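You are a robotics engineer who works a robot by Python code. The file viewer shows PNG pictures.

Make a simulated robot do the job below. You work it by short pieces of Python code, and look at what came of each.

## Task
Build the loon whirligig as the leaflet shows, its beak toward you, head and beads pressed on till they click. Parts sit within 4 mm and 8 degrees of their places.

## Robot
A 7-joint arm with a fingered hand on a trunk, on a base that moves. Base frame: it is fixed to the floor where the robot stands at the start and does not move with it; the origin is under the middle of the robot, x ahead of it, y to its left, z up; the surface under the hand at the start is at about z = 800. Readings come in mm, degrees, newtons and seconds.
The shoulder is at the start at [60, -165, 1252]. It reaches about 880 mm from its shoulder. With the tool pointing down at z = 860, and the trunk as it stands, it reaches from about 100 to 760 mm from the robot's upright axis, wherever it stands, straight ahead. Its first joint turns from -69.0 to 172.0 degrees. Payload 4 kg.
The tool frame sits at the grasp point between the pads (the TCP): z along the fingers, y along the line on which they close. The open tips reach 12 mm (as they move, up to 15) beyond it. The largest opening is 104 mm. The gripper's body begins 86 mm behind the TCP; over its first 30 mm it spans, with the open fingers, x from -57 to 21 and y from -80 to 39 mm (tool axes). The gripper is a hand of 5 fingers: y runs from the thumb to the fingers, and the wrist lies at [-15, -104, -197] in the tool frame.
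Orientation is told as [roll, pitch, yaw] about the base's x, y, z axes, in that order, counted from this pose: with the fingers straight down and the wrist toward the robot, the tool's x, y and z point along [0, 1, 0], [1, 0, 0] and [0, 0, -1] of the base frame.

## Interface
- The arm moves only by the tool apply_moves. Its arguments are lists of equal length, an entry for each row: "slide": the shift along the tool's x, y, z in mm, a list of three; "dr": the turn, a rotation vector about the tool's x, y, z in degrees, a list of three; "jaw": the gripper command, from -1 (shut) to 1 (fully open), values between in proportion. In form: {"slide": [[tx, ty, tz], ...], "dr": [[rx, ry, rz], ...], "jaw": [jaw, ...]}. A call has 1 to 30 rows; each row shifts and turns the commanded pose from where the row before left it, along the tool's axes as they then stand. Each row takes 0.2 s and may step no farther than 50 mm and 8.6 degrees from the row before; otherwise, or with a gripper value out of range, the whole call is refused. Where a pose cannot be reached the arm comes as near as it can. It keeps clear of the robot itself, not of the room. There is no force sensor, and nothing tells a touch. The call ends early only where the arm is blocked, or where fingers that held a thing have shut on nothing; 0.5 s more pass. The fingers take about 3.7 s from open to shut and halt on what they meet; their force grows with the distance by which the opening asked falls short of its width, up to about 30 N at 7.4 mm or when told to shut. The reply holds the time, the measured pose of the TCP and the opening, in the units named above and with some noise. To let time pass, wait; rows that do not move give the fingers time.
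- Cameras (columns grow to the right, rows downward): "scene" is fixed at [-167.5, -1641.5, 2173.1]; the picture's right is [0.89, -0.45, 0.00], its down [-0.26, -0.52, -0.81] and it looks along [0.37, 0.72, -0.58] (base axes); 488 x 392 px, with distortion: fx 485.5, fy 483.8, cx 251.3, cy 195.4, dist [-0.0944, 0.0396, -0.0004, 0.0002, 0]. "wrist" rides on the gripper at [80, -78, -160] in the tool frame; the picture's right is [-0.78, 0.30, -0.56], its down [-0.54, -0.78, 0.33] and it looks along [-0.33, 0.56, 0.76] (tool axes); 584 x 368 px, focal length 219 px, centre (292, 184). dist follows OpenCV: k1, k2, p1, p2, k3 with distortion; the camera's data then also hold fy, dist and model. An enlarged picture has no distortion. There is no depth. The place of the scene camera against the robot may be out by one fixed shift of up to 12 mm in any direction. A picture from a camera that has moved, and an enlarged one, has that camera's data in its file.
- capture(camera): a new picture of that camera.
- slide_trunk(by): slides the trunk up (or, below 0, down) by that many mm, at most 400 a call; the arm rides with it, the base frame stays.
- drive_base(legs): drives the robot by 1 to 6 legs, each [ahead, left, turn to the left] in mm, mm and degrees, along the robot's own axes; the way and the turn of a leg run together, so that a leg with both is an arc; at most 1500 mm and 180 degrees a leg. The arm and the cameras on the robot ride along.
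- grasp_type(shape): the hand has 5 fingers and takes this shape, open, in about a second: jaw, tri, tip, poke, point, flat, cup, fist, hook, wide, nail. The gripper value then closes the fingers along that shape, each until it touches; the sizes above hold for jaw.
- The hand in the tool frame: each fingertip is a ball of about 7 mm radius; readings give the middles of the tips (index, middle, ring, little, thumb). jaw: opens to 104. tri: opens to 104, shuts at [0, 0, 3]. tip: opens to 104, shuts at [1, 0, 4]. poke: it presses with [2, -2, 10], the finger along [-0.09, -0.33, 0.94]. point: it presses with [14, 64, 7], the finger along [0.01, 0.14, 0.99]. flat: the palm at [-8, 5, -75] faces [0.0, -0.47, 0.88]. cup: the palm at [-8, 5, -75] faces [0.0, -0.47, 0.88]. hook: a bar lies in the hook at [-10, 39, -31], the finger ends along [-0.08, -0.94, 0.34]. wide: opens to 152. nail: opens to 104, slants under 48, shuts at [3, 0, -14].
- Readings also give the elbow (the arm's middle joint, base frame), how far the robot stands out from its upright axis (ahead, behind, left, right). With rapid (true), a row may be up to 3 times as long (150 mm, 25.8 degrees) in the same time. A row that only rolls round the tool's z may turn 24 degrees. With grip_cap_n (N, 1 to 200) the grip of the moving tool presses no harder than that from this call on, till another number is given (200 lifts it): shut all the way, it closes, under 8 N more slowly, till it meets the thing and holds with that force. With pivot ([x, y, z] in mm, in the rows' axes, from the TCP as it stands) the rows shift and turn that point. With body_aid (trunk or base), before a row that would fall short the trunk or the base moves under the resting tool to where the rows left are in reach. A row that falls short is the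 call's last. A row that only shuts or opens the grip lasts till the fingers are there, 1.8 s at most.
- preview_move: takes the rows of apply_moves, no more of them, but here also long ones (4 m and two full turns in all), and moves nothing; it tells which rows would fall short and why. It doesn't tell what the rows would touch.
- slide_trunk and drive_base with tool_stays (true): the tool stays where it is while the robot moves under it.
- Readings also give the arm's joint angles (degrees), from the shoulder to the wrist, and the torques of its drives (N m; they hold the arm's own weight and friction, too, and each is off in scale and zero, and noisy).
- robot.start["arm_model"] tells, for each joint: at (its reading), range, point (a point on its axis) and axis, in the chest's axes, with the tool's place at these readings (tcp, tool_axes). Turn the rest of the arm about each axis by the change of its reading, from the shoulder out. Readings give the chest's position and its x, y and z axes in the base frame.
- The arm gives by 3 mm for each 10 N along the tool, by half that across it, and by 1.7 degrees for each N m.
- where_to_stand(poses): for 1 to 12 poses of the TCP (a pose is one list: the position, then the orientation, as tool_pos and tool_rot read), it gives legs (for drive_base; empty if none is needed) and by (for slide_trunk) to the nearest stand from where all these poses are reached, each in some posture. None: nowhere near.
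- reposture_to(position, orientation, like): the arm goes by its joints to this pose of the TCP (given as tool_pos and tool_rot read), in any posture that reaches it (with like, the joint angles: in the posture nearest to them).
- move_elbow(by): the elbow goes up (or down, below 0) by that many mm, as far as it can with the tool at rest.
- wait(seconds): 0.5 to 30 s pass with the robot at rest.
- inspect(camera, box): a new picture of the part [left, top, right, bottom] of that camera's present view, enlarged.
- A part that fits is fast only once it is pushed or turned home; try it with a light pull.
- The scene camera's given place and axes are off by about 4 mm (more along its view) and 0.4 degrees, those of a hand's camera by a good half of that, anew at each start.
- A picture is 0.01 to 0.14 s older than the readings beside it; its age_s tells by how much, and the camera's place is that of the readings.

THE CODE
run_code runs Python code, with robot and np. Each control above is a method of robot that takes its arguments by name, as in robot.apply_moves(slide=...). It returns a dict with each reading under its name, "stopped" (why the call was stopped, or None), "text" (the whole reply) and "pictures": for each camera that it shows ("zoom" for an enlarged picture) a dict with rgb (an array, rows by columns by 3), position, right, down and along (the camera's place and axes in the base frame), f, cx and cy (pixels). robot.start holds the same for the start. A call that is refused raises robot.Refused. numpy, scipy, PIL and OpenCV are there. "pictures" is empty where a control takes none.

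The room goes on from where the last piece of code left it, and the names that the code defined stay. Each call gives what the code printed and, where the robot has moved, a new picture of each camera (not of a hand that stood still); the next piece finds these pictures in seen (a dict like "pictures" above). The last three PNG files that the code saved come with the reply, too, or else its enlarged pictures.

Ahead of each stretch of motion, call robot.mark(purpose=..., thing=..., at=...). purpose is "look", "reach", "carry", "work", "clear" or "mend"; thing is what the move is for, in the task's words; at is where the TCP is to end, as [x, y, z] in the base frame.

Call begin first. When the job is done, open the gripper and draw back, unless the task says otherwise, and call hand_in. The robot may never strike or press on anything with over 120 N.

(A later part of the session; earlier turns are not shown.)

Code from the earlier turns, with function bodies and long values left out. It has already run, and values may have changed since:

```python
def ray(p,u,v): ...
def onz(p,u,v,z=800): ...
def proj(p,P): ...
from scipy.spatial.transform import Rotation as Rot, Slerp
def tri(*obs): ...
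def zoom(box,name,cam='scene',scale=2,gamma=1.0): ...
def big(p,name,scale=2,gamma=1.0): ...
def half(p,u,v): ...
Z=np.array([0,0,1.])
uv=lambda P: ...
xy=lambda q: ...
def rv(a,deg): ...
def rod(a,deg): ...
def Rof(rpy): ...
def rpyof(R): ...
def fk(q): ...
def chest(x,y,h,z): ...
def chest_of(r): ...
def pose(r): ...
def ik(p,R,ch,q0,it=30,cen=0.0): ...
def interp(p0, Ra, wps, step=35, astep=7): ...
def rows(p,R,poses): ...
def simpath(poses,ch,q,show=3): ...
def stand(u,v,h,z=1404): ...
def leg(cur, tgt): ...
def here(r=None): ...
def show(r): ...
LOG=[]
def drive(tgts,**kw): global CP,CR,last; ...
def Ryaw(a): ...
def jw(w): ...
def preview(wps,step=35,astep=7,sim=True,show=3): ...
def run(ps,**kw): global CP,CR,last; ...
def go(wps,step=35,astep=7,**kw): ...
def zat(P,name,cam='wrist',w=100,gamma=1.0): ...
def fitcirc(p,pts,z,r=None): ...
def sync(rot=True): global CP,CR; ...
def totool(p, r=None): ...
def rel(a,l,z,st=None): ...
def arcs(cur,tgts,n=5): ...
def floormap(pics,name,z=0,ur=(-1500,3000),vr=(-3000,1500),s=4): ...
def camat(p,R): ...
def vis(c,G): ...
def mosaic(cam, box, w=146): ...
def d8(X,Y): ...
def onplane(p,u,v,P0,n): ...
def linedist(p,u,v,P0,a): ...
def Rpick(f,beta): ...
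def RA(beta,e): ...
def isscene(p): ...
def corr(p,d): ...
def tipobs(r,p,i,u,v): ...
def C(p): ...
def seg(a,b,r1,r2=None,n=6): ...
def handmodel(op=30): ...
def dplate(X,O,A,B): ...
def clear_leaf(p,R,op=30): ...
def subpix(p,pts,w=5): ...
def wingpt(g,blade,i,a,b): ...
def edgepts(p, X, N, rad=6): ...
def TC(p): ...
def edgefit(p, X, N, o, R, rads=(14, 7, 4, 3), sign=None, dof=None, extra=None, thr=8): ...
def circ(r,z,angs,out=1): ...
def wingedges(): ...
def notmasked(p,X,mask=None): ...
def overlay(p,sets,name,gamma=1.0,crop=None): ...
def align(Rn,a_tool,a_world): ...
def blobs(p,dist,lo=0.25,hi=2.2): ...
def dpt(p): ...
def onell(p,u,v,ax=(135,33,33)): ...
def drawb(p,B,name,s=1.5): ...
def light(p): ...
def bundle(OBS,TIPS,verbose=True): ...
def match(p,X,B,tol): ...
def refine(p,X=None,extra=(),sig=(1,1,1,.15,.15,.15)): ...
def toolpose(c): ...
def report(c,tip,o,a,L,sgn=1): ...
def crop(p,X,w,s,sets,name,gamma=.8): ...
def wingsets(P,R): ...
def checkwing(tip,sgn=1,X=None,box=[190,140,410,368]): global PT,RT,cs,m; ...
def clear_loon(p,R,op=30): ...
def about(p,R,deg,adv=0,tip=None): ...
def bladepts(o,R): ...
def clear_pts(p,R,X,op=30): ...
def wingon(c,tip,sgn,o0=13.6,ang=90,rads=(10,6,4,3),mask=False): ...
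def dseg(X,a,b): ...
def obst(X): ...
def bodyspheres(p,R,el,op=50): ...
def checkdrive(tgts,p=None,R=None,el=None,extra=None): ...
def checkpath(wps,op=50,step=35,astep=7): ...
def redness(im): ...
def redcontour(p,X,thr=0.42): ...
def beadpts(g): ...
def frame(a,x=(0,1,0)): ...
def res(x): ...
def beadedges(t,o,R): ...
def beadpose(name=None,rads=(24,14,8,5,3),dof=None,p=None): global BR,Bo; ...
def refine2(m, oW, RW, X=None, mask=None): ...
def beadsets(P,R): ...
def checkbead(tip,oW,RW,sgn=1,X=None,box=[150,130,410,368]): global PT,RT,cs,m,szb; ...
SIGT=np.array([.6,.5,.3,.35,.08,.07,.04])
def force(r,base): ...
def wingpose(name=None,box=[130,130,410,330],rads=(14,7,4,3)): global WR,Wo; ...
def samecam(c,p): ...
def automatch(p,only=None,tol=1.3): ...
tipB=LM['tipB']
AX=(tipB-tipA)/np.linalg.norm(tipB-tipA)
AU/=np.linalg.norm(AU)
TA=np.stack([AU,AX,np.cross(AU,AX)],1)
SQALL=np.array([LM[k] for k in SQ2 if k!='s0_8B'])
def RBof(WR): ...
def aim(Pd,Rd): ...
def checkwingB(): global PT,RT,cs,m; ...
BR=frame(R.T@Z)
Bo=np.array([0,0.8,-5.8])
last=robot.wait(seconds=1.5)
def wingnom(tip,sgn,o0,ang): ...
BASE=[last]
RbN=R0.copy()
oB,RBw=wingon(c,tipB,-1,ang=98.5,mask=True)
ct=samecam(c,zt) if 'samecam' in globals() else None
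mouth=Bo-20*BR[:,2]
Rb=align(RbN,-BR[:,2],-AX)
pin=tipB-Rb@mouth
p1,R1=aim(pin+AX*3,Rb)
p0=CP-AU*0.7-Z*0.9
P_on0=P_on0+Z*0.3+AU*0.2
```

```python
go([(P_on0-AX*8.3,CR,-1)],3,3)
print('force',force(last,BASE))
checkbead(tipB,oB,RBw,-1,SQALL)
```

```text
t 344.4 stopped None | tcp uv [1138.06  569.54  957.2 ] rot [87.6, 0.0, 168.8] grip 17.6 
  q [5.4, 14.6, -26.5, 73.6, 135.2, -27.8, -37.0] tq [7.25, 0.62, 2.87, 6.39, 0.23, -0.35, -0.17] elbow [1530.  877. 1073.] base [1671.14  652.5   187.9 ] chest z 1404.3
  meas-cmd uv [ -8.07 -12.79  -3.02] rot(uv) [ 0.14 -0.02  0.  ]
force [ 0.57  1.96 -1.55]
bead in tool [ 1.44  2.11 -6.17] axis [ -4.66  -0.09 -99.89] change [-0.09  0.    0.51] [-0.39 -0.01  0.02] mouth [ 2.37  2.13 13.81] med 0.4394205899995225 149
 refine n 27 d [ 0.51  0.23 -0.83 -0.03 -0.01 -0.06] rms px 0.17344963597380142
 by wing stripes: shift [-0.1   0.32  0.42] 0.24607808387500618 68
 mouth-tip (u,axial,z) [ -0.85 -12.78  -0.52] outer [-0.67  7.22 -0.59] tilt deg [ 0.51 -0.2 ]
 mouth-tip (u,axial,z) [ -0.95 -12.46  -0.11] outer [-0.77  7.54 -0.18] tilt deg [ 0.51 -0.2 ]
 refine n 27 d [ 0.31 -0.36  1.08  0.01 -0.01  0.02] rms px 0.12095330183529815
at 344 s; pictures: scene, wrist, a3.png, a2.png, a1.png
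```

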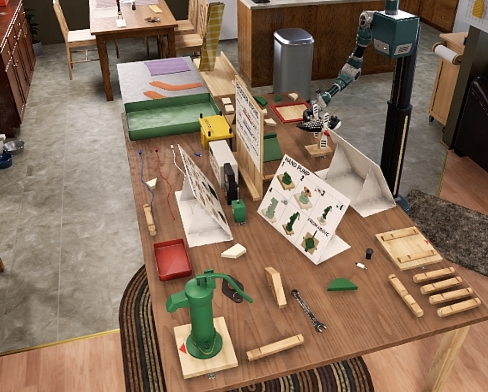

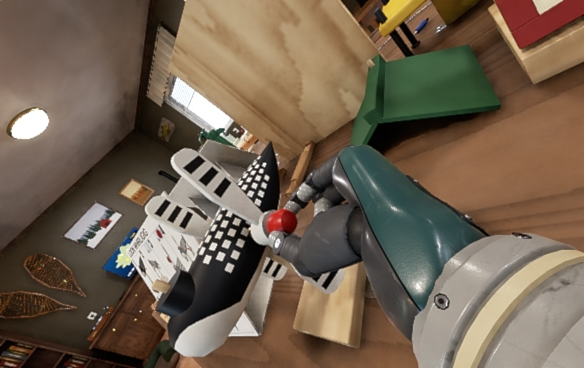

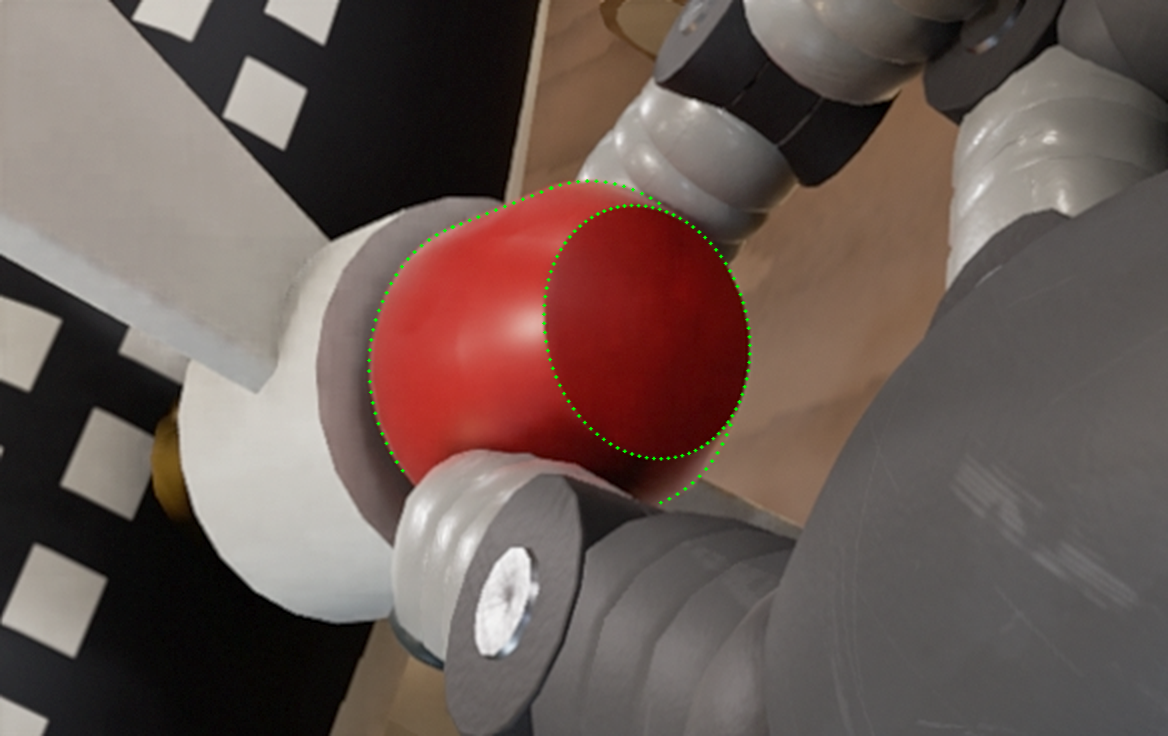

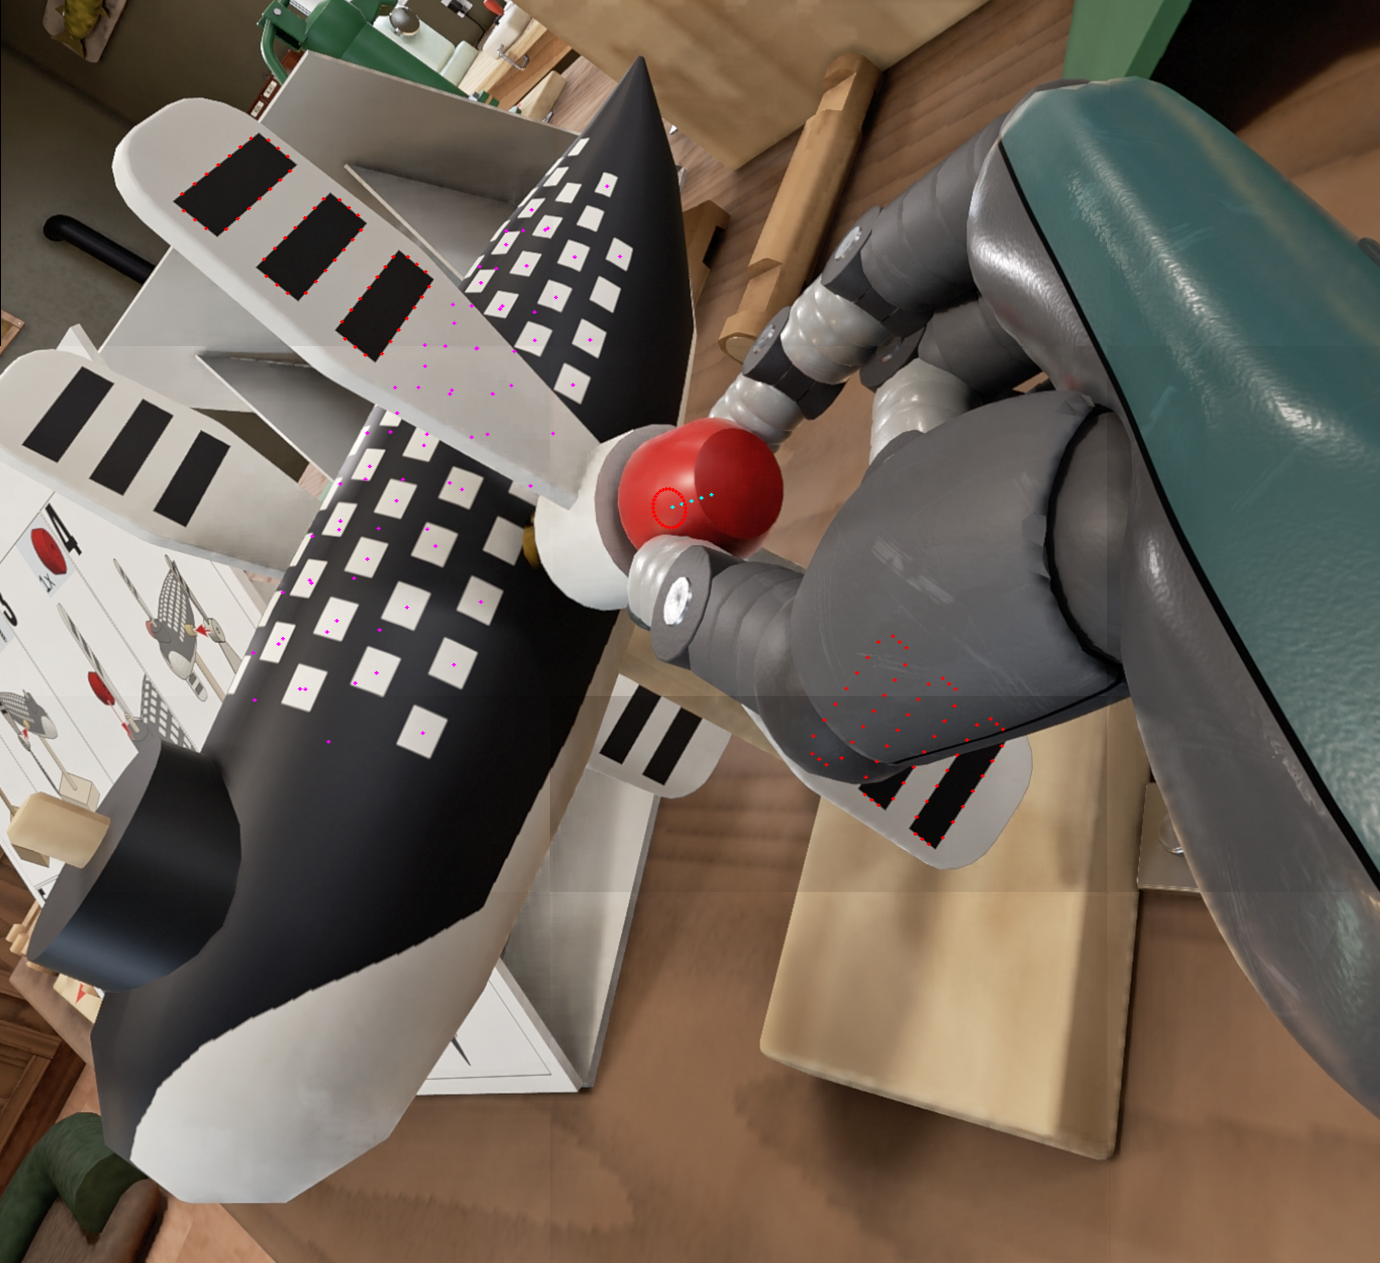

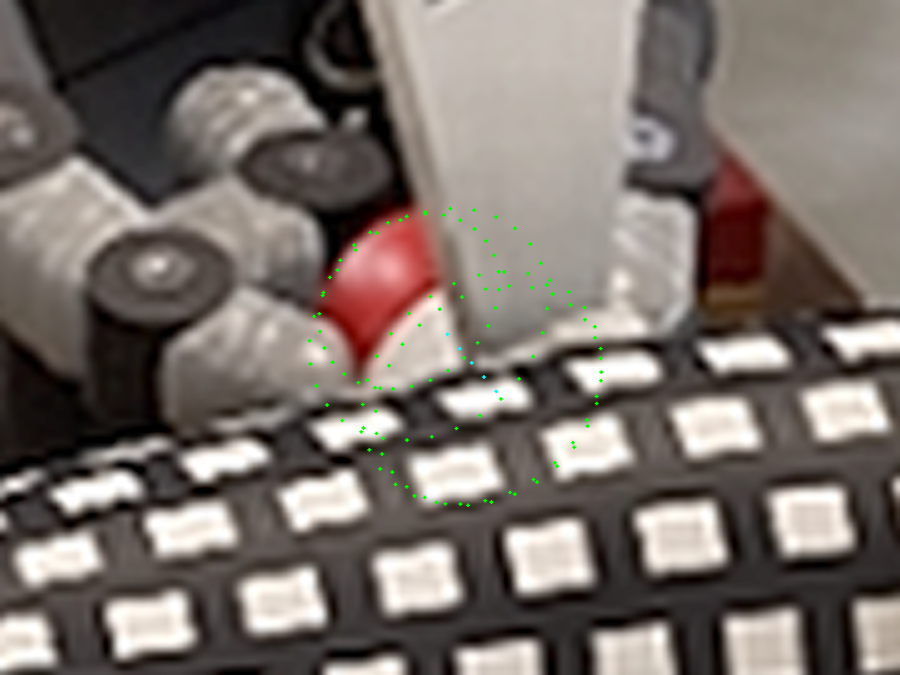

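```python
go([(P_on0-AX*5.6,CR,-1)],1.5,3)
print('force',force(last,BASE))
beadpose('a3.png');m=mosaic('wrist',[150,130,410,368],w=110);c=refine(m,SQALL);PT,RT=report(c,tipB,Bo,BR[:,2],20,-1)
oB,RBw=wingon(c,tipB,-1,ang=98.2,mask=True);BB=bladepts(oB,RBw)
print(last['fingertips'])
```

```text
t 345.3 stopped None | tcp uv [1138.67  579.76  957.4 ] rot [87.7, 0.1, 168.5] grip 17.6 
  q [5.0, 15.0, -26.0, 73.9, 135.5, -28.3, -36.9] tq [7.93, 0.46, 1.98, 5.72, -0.02, -0.25, -0.26] elbow [1532.  881. 1071.] base [1666.63  652.62  187.8 ] chest z 1404.6
  meas-cmd uv [-7.43 -5.28 -2.82] rot(uv) [ 0.04 -0.12 -0.3 ]
force [ 0.04 -0.22 -3.21]
bead in tool [-0.36  2.46 -6.15] axis [ -8.23   1.12 -99.65] change [-1.79  0.35  0.03] [ 0.69  2.05 -0.03] mouth [ 1.29  2.24 13.78] med 0.5000026637498999 146
 refine n 27 d [-0.43  0.12 -0.1  -0.01 -0.01 -0.05] rms px 0.175629283442942
 mouth-tip (u,axial,z) [-0.65 -3.97 -1.09] outer [-0.61 16.01 -2.  ] tilt deg [ 0.1 -2.6]
wing outer face in from tip 13.219411273765434 blade elev 98.21856399729754 2.491542000212016 66
[[1.4, 15.8, 2.9], [-9.2, -2.4, -58.7], [-24.8, -4.4, -66.6], [-37.5, -5.8, -70.2], [-0.9, -13.8, 2.1]]
at 345 s; pictures: scene, wrist, a3.png
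```

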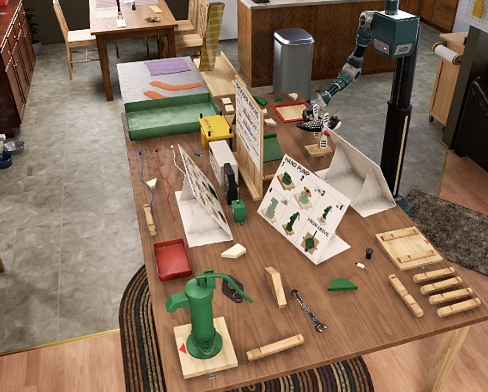

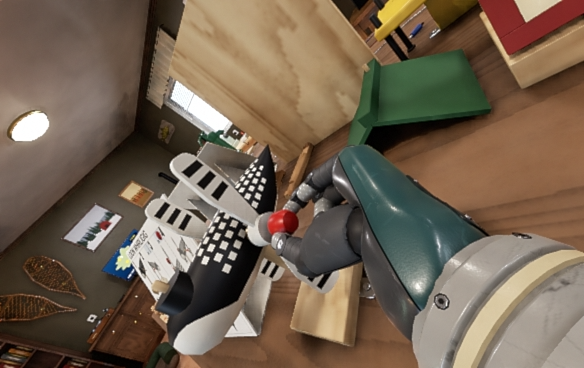

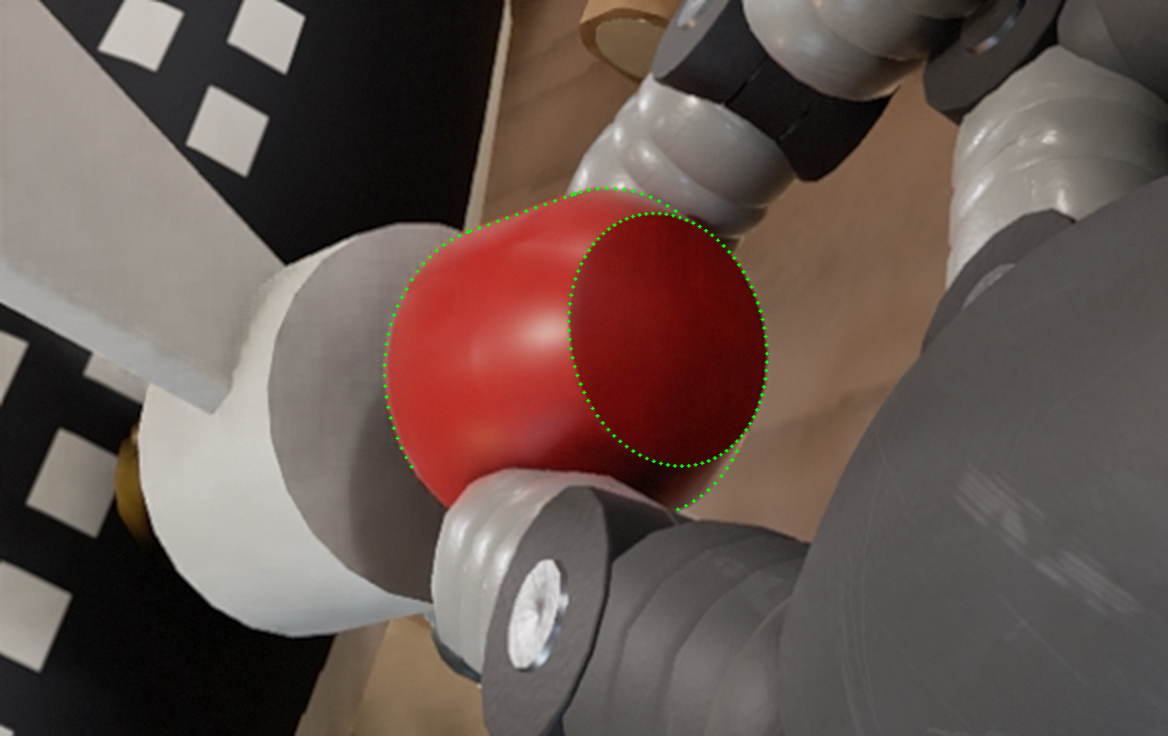

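```python
def line(r,ref):
    c,Cm=chest_of(r);t,Rt,ps,ax=fk(r['joint angles'])
    c0,C0=chest_of(ref);t0=fk(ref['joint angles'])[0]
    print(r['time_s'],'tcp',uv(np.array(r['tool_pos'])).round(1),'arm-only',((C0@(t-t0))@TA).round(1),'chest',((c-c0)@TA).round(1),'rot',(Rot.from_matrix(Cm@C0.T).as_rotvec(degrees=True)@TA).round(2),'base',r['robot x, y, heading'],'g',r['grip_width'])
    print('      tq',r['joint torques'],'F',force(r,[ref]).round(1),'idx',r['fingertips'][0],'th',r['fingertips'][4])
for r in LOG[-6:]: line(r,LOG[-4])
print()
idx=[i for i,r in enumerate(LOG) if r['shape']=='tip' and abs(uv(np.array(r['tool_pos']))[1]-400)<25 and abs(r['tool_pos'][2]-960)<15]
print(idx,[LOG[i]['time_s'] for i in idx],[LOG[i]['grip_width'] for i in idx]);print(SIGT)
```

```text
339.0 tcp [1131.2  600.8  953.7] arm-only [-4.9 25.6 -1.9] chest [-2.3 -1.7 -0.6] rot [ 0.07 -0.05  0.03] base [1763.1, 313.2, 176.3] g 20.0
      tq [8.47, 0.36, 2.57, 7.74, 0.36, -0.6, -0.08] F [0.5 1.6 0.4] idx [2.6, 16.0, 3.9] th [2.7, -15.2, 1.6]
340.2 tcp [1140.2  587.7  957. ] arm-only [ 1.6 11.1  1.4] chest [ 0.   0.3 -0. ] rot [-0.02  0.    0.01] base [1763.0, 313.3, 176.2] g 20.0
      tq [8.6, 0.15, 2.06, 7.71, 0.31, -0.61, -0.06] F [0.3 0.6 0.2] idx [2.6, 16.0, 3.9] th [2.7, -15.2, 1.6]
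341.6 tcp [1137.9  576.8  954.8] arm-only [0. 0. 0.] chest [0. 0. 0.] rot [-0. -0.  0.] base [1763.0, 313.3, 176.2] g 20.0
      tq [9.22, -0.17, 2.01, 7.43, 0.34, -0.62, -0.13] F [0. 0. 0.] idx [2.6, 16.0, 3.9] th [2.7, -15.2, 1.6]
343.3 tcp [1138.8  570.2  956.6] arm-only [ -1.3 -13.7  -1.3] chest [ 3.2  6.5 -0.7] rot [-0.24  0.14 -0.11] base [1765.8, 312.8, 176.5] g 17.7
      tq [10.11, -4.14, -0.82, 7.52, -0.13, -0.61, -0.23] F [ -3.3 -10.2  -2.6] idx [0.1, 14.5, 3.1] th [2.7, -15.2, 1.6]
344.4 tcp [1138.1  569.5  957.2] arm-only [ 0.  -4.8  0.5] chest [ 0.9 -2.4  0.2] rot [0.03 0.   0.15] base [1766.6, 312.4, 176.6] g 17.6
      tq [7.25, 0.62, 2.87, 6.39, 0.23, -0.35, -0.17] F [ 0.9  2.7 -1.4] idx [0.1, 14.5, 3.1] th [2.7, -15.1, 2.9]
345.3 tcp [1138.7  579.8  957.4] arm-only [0.5 0.6 1.2] chest [1.3 1.9 0.5] rot [-0.03  0.04 -0.06] base [1762.2, 313.4, 176.5] g 17.6
      tq [7.93, 0.46, 1.98, 5.72, -0.02, -0.25, -0.26] F [ 0.3  0.5 -3. ] idx [1.4, 15.8, 2.9] th [-0.9, -13.8, 2.1]

[19, 20, 21, 22, 32, 33, 34, 35, 36, 37] [101.3, 103.2, 107.4, 108.1, 167.0, 168.8, 170.9, 172.1, 172.8, 174.3] [25.6, 25.6, 25.2, 25.1, 21.3, 21.5, 20.1, 18.9, 19.0, 18.0]
[0.6  0.5  0.3  0.35 0.08 0.07 0.04]
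at 345 s; pictures: none, as the robot has not moved
```

```python
for r in LOG[32:39]: line(r,LOG[33])
r=robot.capture(camera='wrist');print(r['text']);print(uv(toolpose(C(r['pictures']['wrist']))[0]))
```

```text
167.0 tcp [1143.8  390.6  961.2] arm-only [ 1.8 -8.2  0.2] chest [ 0.  -0.1  0. ] rot [ 0.  0. -0.] base [1608.8, -274.5, 139.7] g 21.3
      tq [12.24, -0.5, 4.61, 5.58, -0.98, -0.43, -0.04] F [ 0.5 -0.5  0. ] idx [1.3, 18.4, 3.6] th [-0.3, -14.9, 1.8]
168.8 tcp [1141.5  398.9  960.3] arm-only [0. 0. 0.] chest [0. 0. 0.] rot [0. 0. 0.] base [1608.8, -274.5, 139.7] g 21.5
      tq [12.61, 0.32, 4.82, 5.81, -0.97, -0.44, -0.04] F [0. 0. 0.] idx [1.3, 18.4, 3.6] th [-0.3, -14.9, 1.8]
170.9 tcp [1143.1  406.6  961. ] arm-only [0.5 8.2 0.8] chest [-1.4 -0.7  0.3] rot [ 0.03 -0.04  0.02] base [1608.7, -274.5, 139.7] g 20.1
      tq [11.54, 2.01, 5.34, 4.84, -0.63, -0.93, -0.13] F [ 2.1  2.  -0.6] idx [0.2, 16.9, 2.8] th [0.4, -13.6, 2.4]
172.1 tcp [1143.5  406.9  960.5] arm-only [-0.1  9.8 -0.3] chest [ 1.4 -2.7  0. ] rot [0.09 0.01 0.02] base [1608.8, -274.6, 139.7] g 18.9
      tq [13.62, 3.3, 7.47, 2.04, -0.28, -1.19, -0.25] F [-3.2  8.3 -3. ] idx [0.4, 16.8, 3.3] th [0.5, -12.5, 2.1]
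172.8 tcp [1143.6  407.3  960.6] arm-only [ 0.2 11.3 -0.3] chest [-0.8 -3.1  0.2] rot [0.12 0.01 0.02] base [1608.8, -274.6, 139.7] g 19.0
      tq [14.21, 5.49, 8.34, 1.61, -0.16, -1.53, -0.34] F [-3.5 10.8 -3.2] idx [0.4, 16.8, 3.3] th [0.5, -12.5, 2.1]
174.3 tcp [1143.7  405.9  960.1] arm-only [0.7 5.1 0.4] chest [-1.1  1.8  0.4] rot [-0.04 -0.04 -0.04] base [1608.8, -274.3, 139.7] g 18.0
      tq [10.63, -1.33, 3.52, 6.63, -1.15, -0.38, -0.06] F [ 4.1 -3.7  1.3] idx [0.4, 16.8, 3.3] th [-0.8, -12.0, 1.7]
180.0 tcp [1258.3  300.9 1135.3] arm-only [112.1 -96.4 178.7] chest [-0.6  0.4 -1. ] rot [-0.04 -0.   -0.  ] base [1608.8, -274.5, 139.7] g 60.1
      tq [13.76, 1.73, 8.35, 2.1, 0.07, 0.3, -0.12] F [1.6 0.  8.5] idx [0.0, 37.4, 4.1] th [-0.2, -37.9, 3.1]
taken
[1138.8   579.57  958.15]
at 345 s; pictures: none, as the robot has not moved
```

```python
tipB2=tipB-AU*0.75-Z*0.5
mouth=Bo-20*BR[:,2]
Rb=align(RbN,-BR[:,2],-AX);pin=tipB2-Rb@mouth
robot.mark(purpose='mend',thing='bead for the right wing',at=[float(x) for x in pin+AX*8])
p1,R1=aim(pin+AX*8,Rb);p1=p1+Z*0.5+AX*1.5
print((p1-CP)@TA)
go([(p1,R1,-1)],3.5,3)
BASE=[last]
beadpose('a3.png');m=mosaic('wrist',[150,130,410,368],w=110);c=refine(m,SQALL);PT,RT=report(c,tipB2,Bo,BR[:,2],20,-1)
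print(last['fingertips'])
```

```text
[-0.12 13.49  1.72]
t 346.6 stopped None | tcp uv [1138.24  591.6   957.5 ] rot [85.0, 0.2, 168.9] grip 17.4 
  q [5.1, 18.6, -27.9, 76.9, 133.6, -25.4, -33.4] tq [8.88, -0.47, 2.55, 7.26, 0.3, -0.56, -0.18] elbow [1529.  903. 1078.] base [1671.12  653.11  187.7 ] chest z 1404.5
  meas-cmd uv [-7.6  -6.92 -4.46] rot(uv) [ 0.14 -0.23  0.  ]
bead in tool [-0.15  2.03 -6.25] axis [ -1.11   1.11 -99.99] change [ 0.21 -0.43 -0.1 ] [-0.01 -4.09 -0.05] mouth [ 0.08  1.81 13.75] med 0.5353572331132475 150
 refine n 26 d [ 0.2  -0.51 -0.45  0.03  0.   -0.03] rms px 0.17363841608627265
 mouth-tip (u,axial,z) [ 0.14  9.33 -1.26] outer [ 0.06 29.27  0.23] tilt deg [-0.24  4.3 ]
[[0.9, 14.9, 2.8], [-9.2, -2.4, -58.7], [-24.8, -4.4, -66.6], [-37.5, -5.8, -70.2], [0.1, -14.8, 1.1]]
at 347 s; pictures: scene, wrist, a3.png
```

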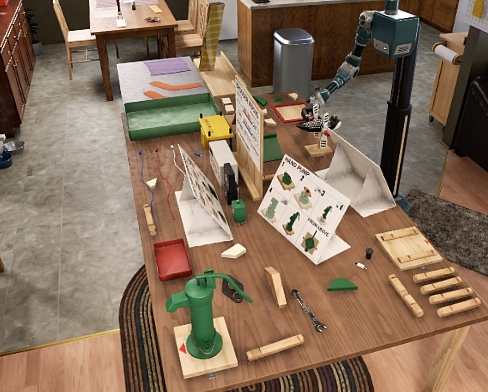

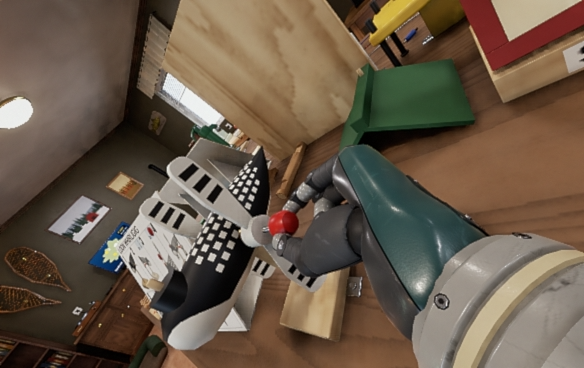

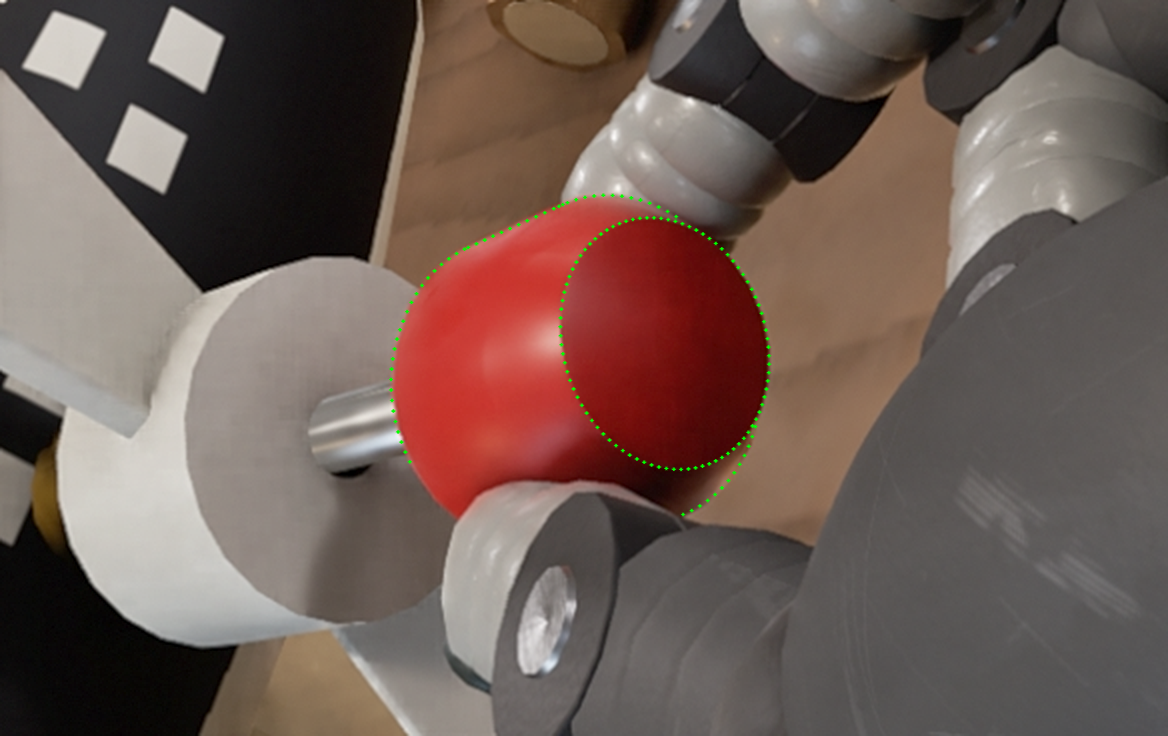

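```python
mouth=Bo-20*BR[:,2]
Rb=align(RbN,-BR[:,2],-AX);pin=tipB2-Rb@mouth
robot.mark(purpose='mend',thing='bead for the right wing',at=[float(x) for x in pin-AX*5])
p1,R1=aim(pin+AX*2.5,Rb)
go([(p1,R1,-1)],2.5,1.5)
BASE=[last]
beadpose('a3.png');m=mosaic('wrist',[150,130,410,368],w=110);c=refine(m,SQALL);PT,RT=report(c,tipB2,Bo,BR[:,2],20,-1)
```

```text
t 347.6 stopped None | tcp uv [1136.73  583.86  958.9 ] rot [89.2, -0.3, 168.4] grip 17.5 
  q [5.0, 15.1, -25.3, 73.0, 138.1, -30.1, -38.8] tq [8.4, -0.03, 2.48, 7.73, 0.42, -0.67, -0.15] elbow [1532.  882. 1075.] base [1671.1   653.21  187.7 ] chest z 1403.3
  meas-cmd uv [-9.1  -7.87 -3.28] rot(uv) [ 0.24  0.07 -0.26]
bead in tool [ 0.62  2.24 -5.82] axis [ -3.17  -0.57 -99.95] change [0.76 0.2  0.43] [-0.96  1.18  0.02] mouth [ 1.25  2.35 14.17] med 0.662495184261524 149
 refine n 26 d [ 0.36 -0.9  -2.6   0.07 -0.01 -0.03] rms px 0.18157306745256
 mouth-tip (u,axial,z) [-1.96  1.46  1.43] outer [-1.54 21.45  1.06] tilt deg [ 1.21 -1.06]
at 348 s; pictures: scene, wrist, a3.png
```

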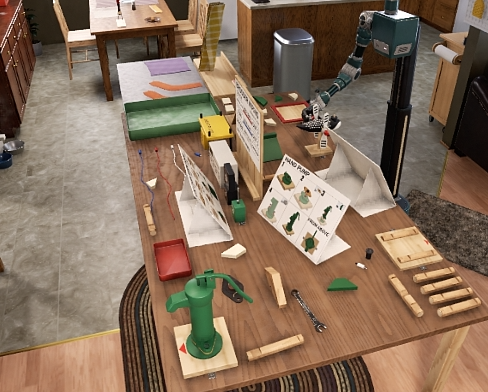

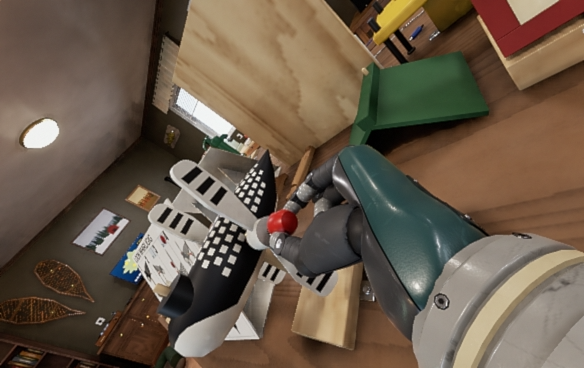

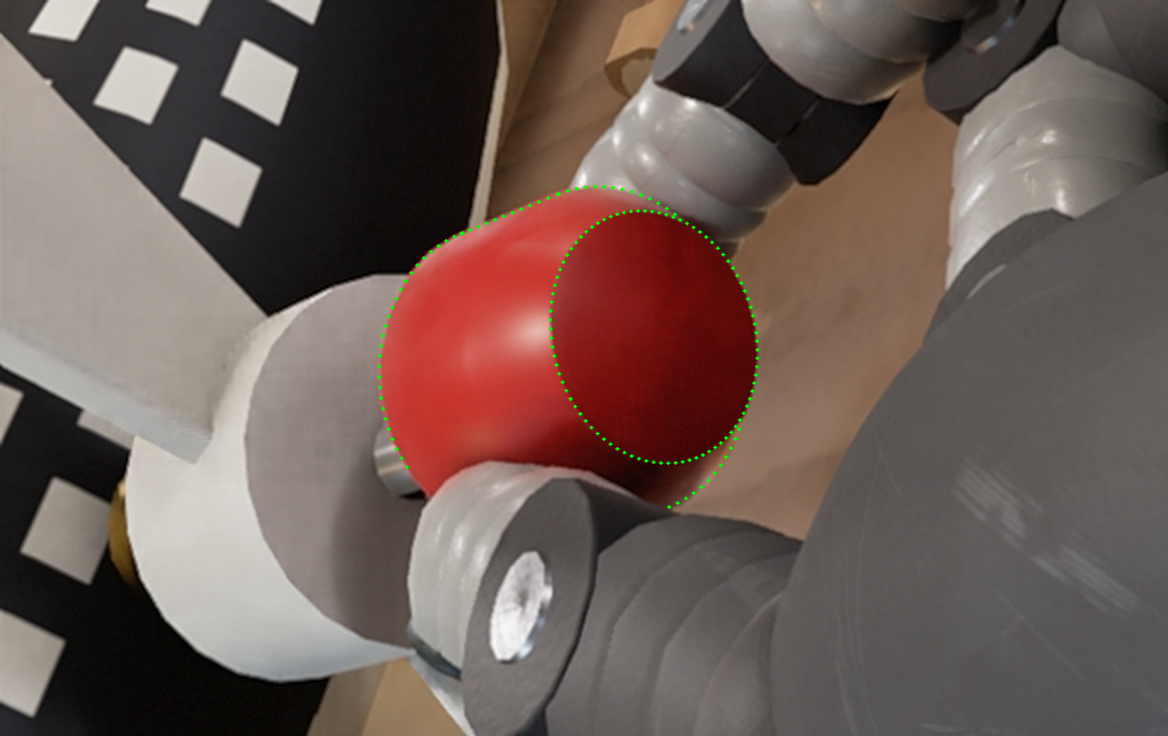

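```python
P_on0=CP+AU*1.7-Z*1.2-AX*1.5
go([(P_on0+AX*1.5,CR,-1),(P_on0+AX*0.5,CR,-1),(P_on0-AX*5,CR,-1)],2,3)
print('force',force(last,BASE))
beadpose('a3.png');m=mosaic('wrist',[150,130,410,368],w=110);c=refine(m,SQALL);PT,RT=report(c,tipB2,Bo,BR[:,2],20,-1);print(last['fingertips'])
```

```text
t 349.8 stopped None | tcp uv [1139.79  577.23  957.6 ] rot [89.2, -0.2, 168.2] grip 17.7 
  q [4.2, 14.4, -25.4, 73.9, 137.5, -29.2, -39.1] tq [5.8, -1.0, -0.64, 8.39, -0.08, -1.38, -0.16] elbow [1536.  878. 1073.] base [1670.65  653.42  187.7 ] chest z 1403.0
  meas-cmd uv [-7.8  -8.02 -3.37] rot(uv) [ 0.24 -0.03 -0.46]
force [ 3.87 -3.25 -0.59]
bead in tool [ 0.35  2.91 -6.41] axis [ -2.86   0.25 -99.96] change [-0.27  0.67 -0.59] [ 0.47 -0.18 -0.01] mouth [ 0.92  2.86 13.58] med 0.5120459505987158 150
 refine n 27 d [-0.07 -0.5  -1.39  0.04 -0.08 -0.05] rms px 0.180407101579194
 mouth-tip (u,axial,z) [ 0.33 -4.53 -0.1 ] outer [ 0.66 15.47 -0.38] tilt deg [ 0.97 -0.81]
[[-0.1, 17.1, 2.6], [-9.2, -2.4, -58.7], [-24.8, -4.4, -66.6], [-37.5, -5.8, -70.2], [-0.3, -12.7, 1.8]]
at 350 s; pictures: scene, wrist, a3.png
```

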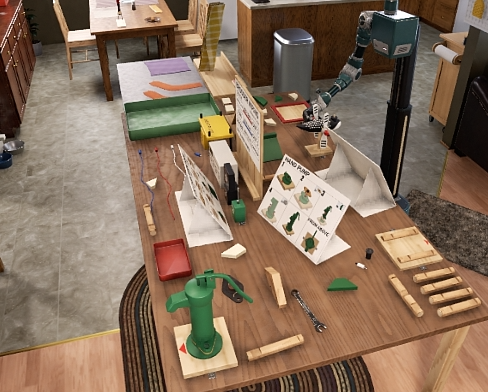

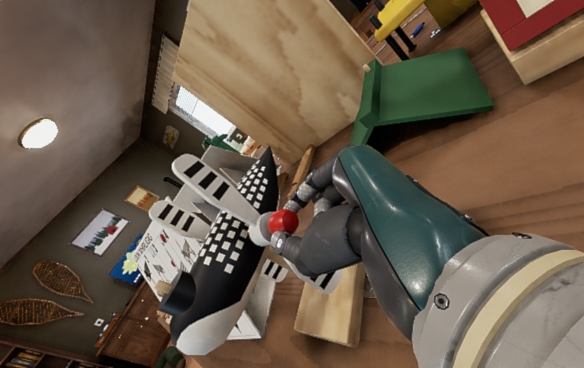

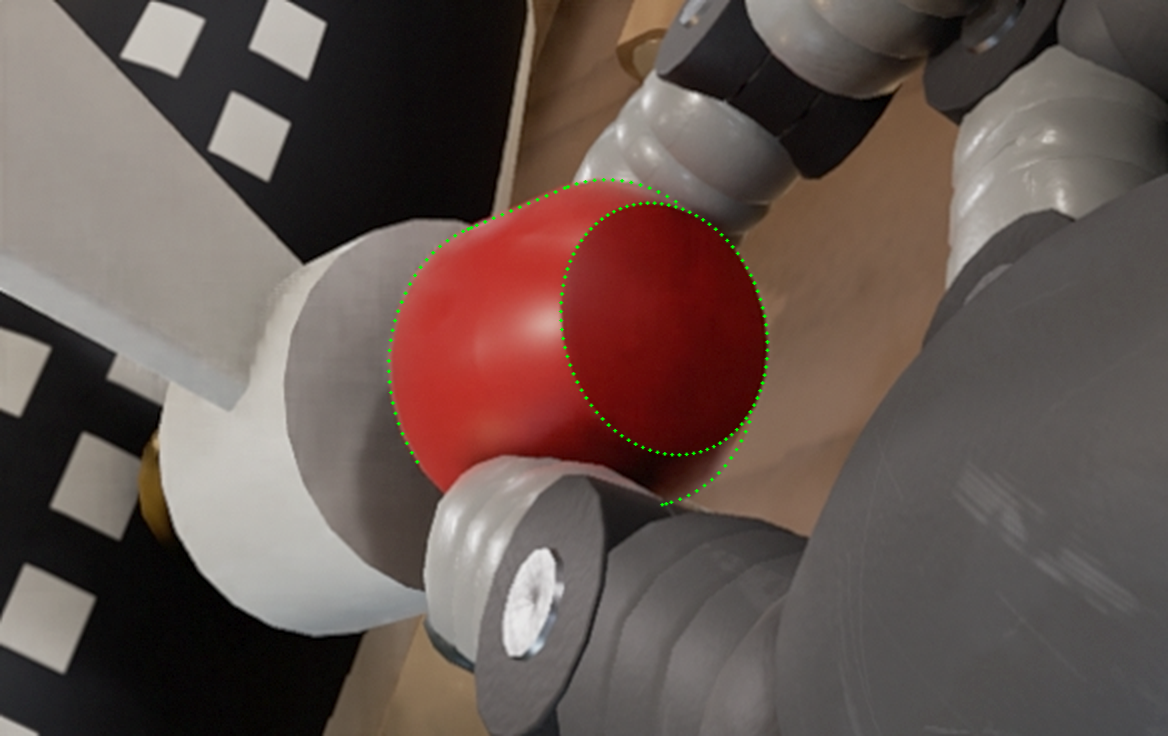

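```python
robot.mark(purpose='work',thing='bead for the right wing',at=[float(x) for x in pin-AX*12.8])
P_on0=P_on0-AU*1.0
go([(P_on0-AX*7,CR,-1),(P_on0-AX*22,CR,-1)],2.2,3,grip_cap_n=20)
print('force',force(last,BASE));line(last,BASE[0])
beadpose('a3.png');m=mosaic('wrist',[150,130,410,368],w=110);c=refine(m,SQALL);PT,RT=report(c,tipB2,Bo,BR[:,2],20,-1)
```

```text
t 351.9 stopped None | tcp uv [1140.14  567.3   956.9 ] rot [89.1, -0.4, 167.9] grip 18.4 
  q [5.1, 12.5, -25.7, 72.5, 136.5, -28.3, -39.6] tq [7.55, -5.53, -4.53, 8.37, -0.62, -1.45, -0.37] elbow [1531.  868. 1074.] base [1671.14  655.05  187.4 ] chest z 1403.8
  meas-cmd uv [-6.63 -0.93 -4.04] rot(uv) [ 0.34  0.17 -0.76]
force [  0.3  -15.8   -3.37]
351.9 tcp [1140.1  567.3  956.9] arm-only [  2.3 -21.4  -2. ] chest [-0.2  6.4  0.5] rot [-0.23  0.05 -0.13] base [1767.1, 314.9, 176.1] g 18.4
      tq [7.55, -5.53, -4.53, 8.37, -0.62, -1.45, -0.37] F [  0.3 -15.8  -3.4] idx [0.0, 17.0, 3.8] th [1.2, -13.5, 2.6]
bead in tool [ 0.49  3.53 -7.28] axis [ -1.97   1.85 -99.96] change [ 0.14  0.62 -0.87] [ 0.92 -0.51 -0.03] mouth [ 0.88  3.16 12.72] med 0.5206932880677919 153
 refine n 23 d [ 0.64  0.13 -1.68  0.01  0.02 -0.11] rms px 0.17090911970895742
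 mouth-tip (u,axial,z) [ -0.09 -12.82  -0.03] outer [ 0.03  7.18 -0.15] tilt deg [ 0.32 -0.34]
at 352 s; pictures: scene, wrist, a3.png
```

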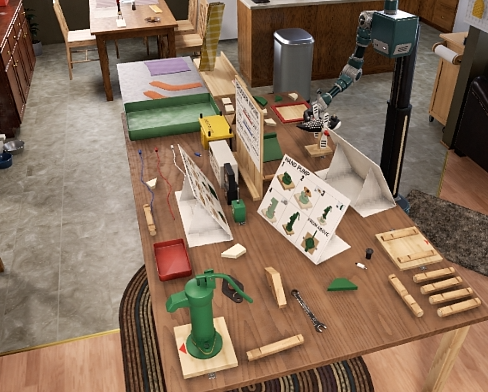

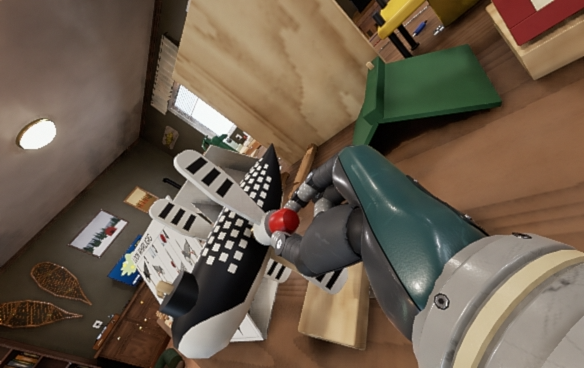

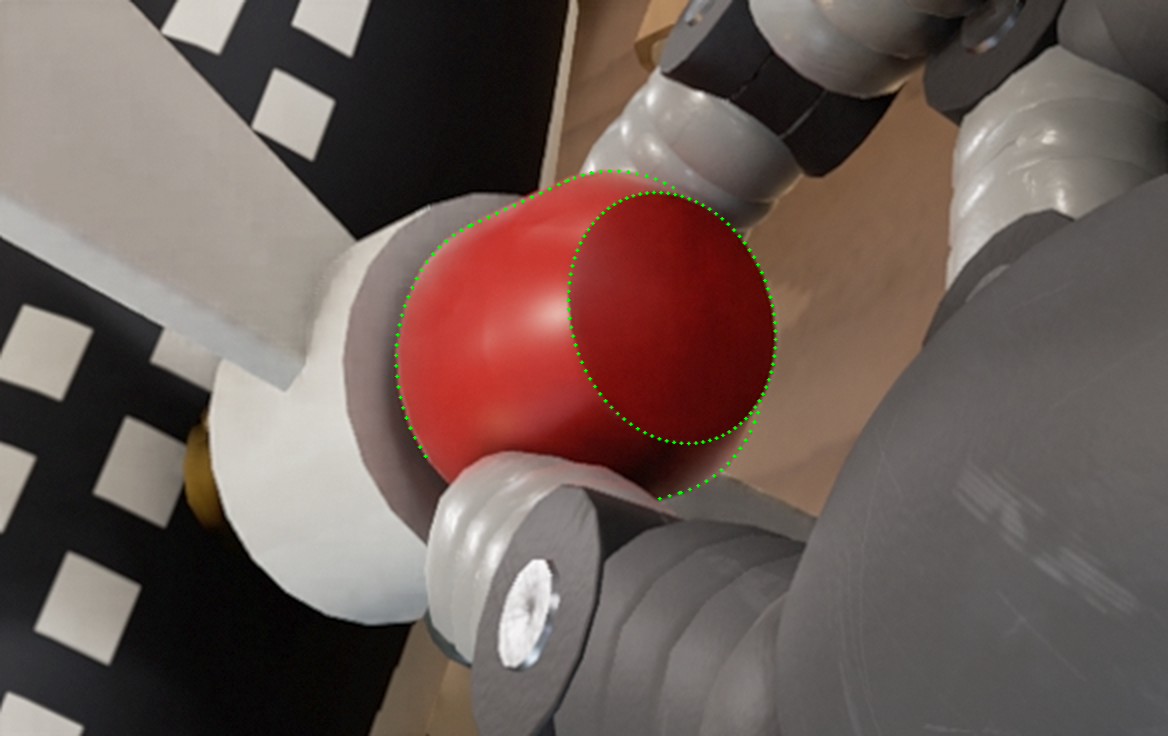

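```python
go([(P_on0-AX*15,CR,-1),(P_on0-AX*11.5,CR,-1,1.2)],2.4,3)
print('force',force(last,BASE));line(last,BASE[0])
beadpose('a3.png');m=mosaic('wrist',[150,130,410,368],w=110);c=refine(m,SQALL);PT,RT=report(c,tipB2,Bo,BR[:,2],20,-1)
```

```text
t 353.1 stopped None | tcp uv [1139.1   569.95  957.4 ] rot [89.1, -0.3, 168.2] grip 18.4 
  q [4.7, 13.2, -25.3, 73.0, 136.6, -29.1, -39.1] tq [5.62, -1.79, -1.32, 7.85, -0.15, -1.43, -0.18] elbow [1534.  870. 1069.] base [1669.   653.5  187.7] chest z 1403.4
  meas-cmd uv [-7.56 -8.79 -3.56] rot(uv) [ 0.34  0.07 -0.46]
force [ 3.92 -4.66 -1.13]
353.1 tcp [1139.1  570.   957.4] arm-only [  3.8 -15.   -0.6] chest [-1.1  1.6  0.1] rot [-0.04 -0.05  0.06] base [1764.7, 313.8, 176.4] g 18.4
      tq [5.62, -1.79, -1.32, 7.85, -0.15, -1.43, -0.18] F [ 3.9 -4.7 -1.1] idx [0.0, 17.0, 3.8] th [1.2, -13.5, 2.6]
bead in tool [ 0.59  3.6  -6.86] axis [ -2.02   1.09 -99.97] change [0.1  0.08 0.41] [-0.43  0.03  0.01] mouth [ 0.99  3.39 13.13] med 0.46136361757634076 152
 refine n 25 d [ 0.48 -0.26 -2.36  0.05  0.08 -0.01] rms px 0.17011757165383623
 mouth-tip (u,axial,z) [ -0.16 -12.83  -0.06] outer [-0.02  7.16 -0.2 ] tilt deg [ 0.4  -0.39]
at 353 s; pictures: scene, wrist, a3.png
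```

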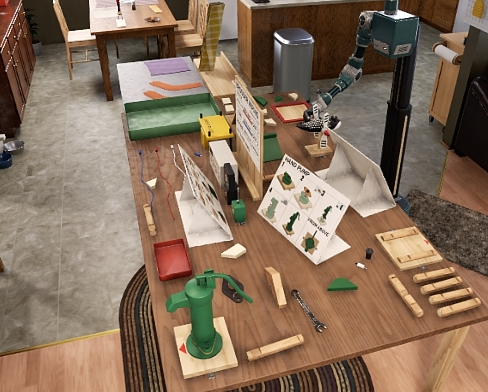

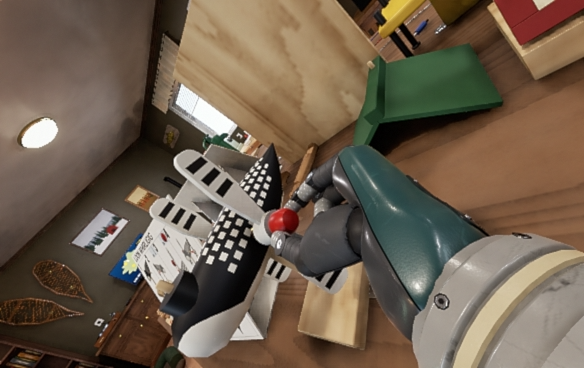

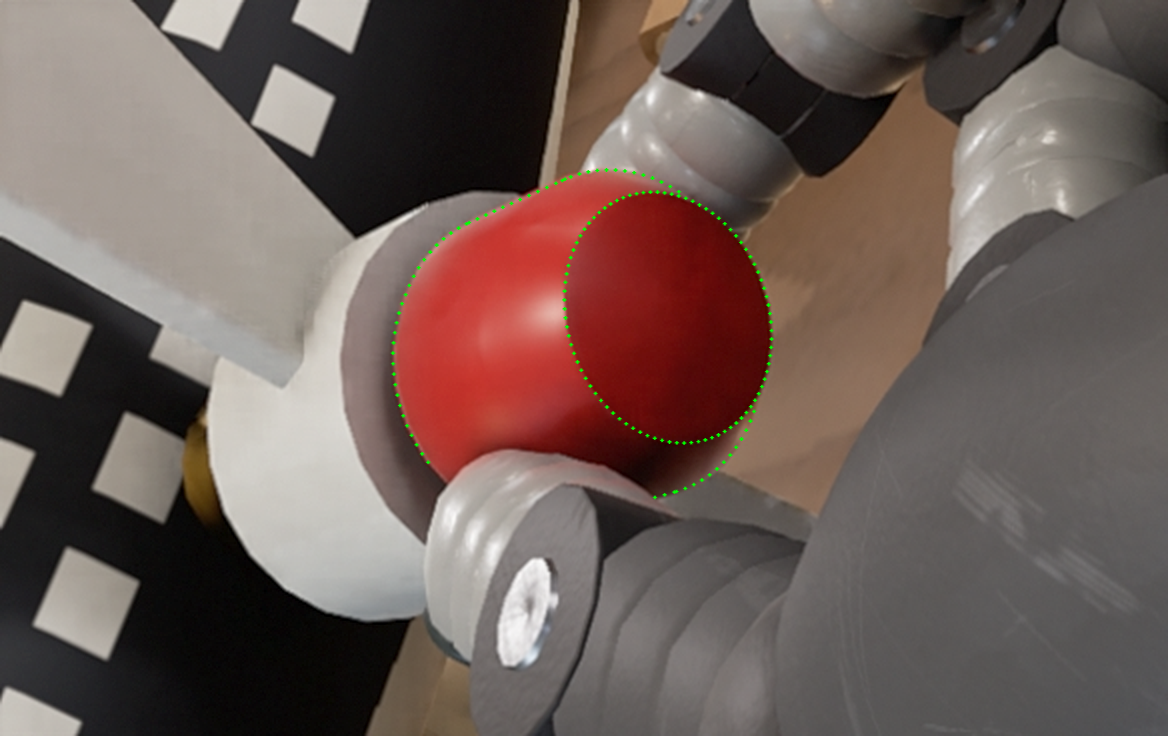

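```python
P_on0=P_on0-AU*0.7
go([(P_on0-AX*10,CR,-1)],0.6,3)
print('force',force(last,BASE));line(last,BASE[0])
beadpose('a3.png');m=mosaic('wrist',[150,130,410,368],w=110);c=refine(m,SQALL);PT,RT=report(c,tipB2,Bo,BR[:,2],20,-1)
```

```text
t 353.9 stopped None | tcp uv [1139.02  570.34  957.6 ] rot [89.1, -0.3, 168.2] grip 17.8 
  q [4.4, 13.5, -25.1, 73.6, 136.6, -29.3, -38.9] tq [6.37, -0.56, -0.07, 7.19, 0.07, -1.32, -0.17] elbow [1536.  872. 1071.] base [1668.96  653.7   187.7 ] chest z 1403.4
  meas-cmd uv [-6.92 -9.89 -3.36] rot(uv) [ 0.34  0.07 -0.46]
force [ 4.1  -1.47 -0.61]
353.9 tcp [1139.   570.3  957.6] arm-only [  4.7 -12.6   1.9] chest [-3.  -2.1  0.1] rot [ 0.1  -0.13  0.06] base [1764.7, 314.0, 176.4] g 17.8
      tq [6.37, -0.56, -0.07, 7.19, 0.07, -1.32, -0.17] F [ 4.1 -1.5 -0.6] idx [0.0, 17.0, 3.8] th [-0.4, -13.7, 1.9]
bead in tool [ 0.39  3.73 -6.4 ] axis [ -1.8    0.91 -99.98] change [-0.2   0.12  0.47] [-0.1  -0.13  0.  ] mouth [ 0.75  3.54 13.6 ] med 0.4777601189979092 154
 refine n 27 d [ 0.57 -0.43 -1.77  0.07  0.06 -0.04] rms px 0.2181625056182674
 mouth-tip (u,axial,z) [ -0.12 -12.86  -0.02] outer [ 0.03  7.14 -0.11] tilt deg [ 0.45 -0.24]
at 354 s; pictures: scene, wrist, a3.png
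```

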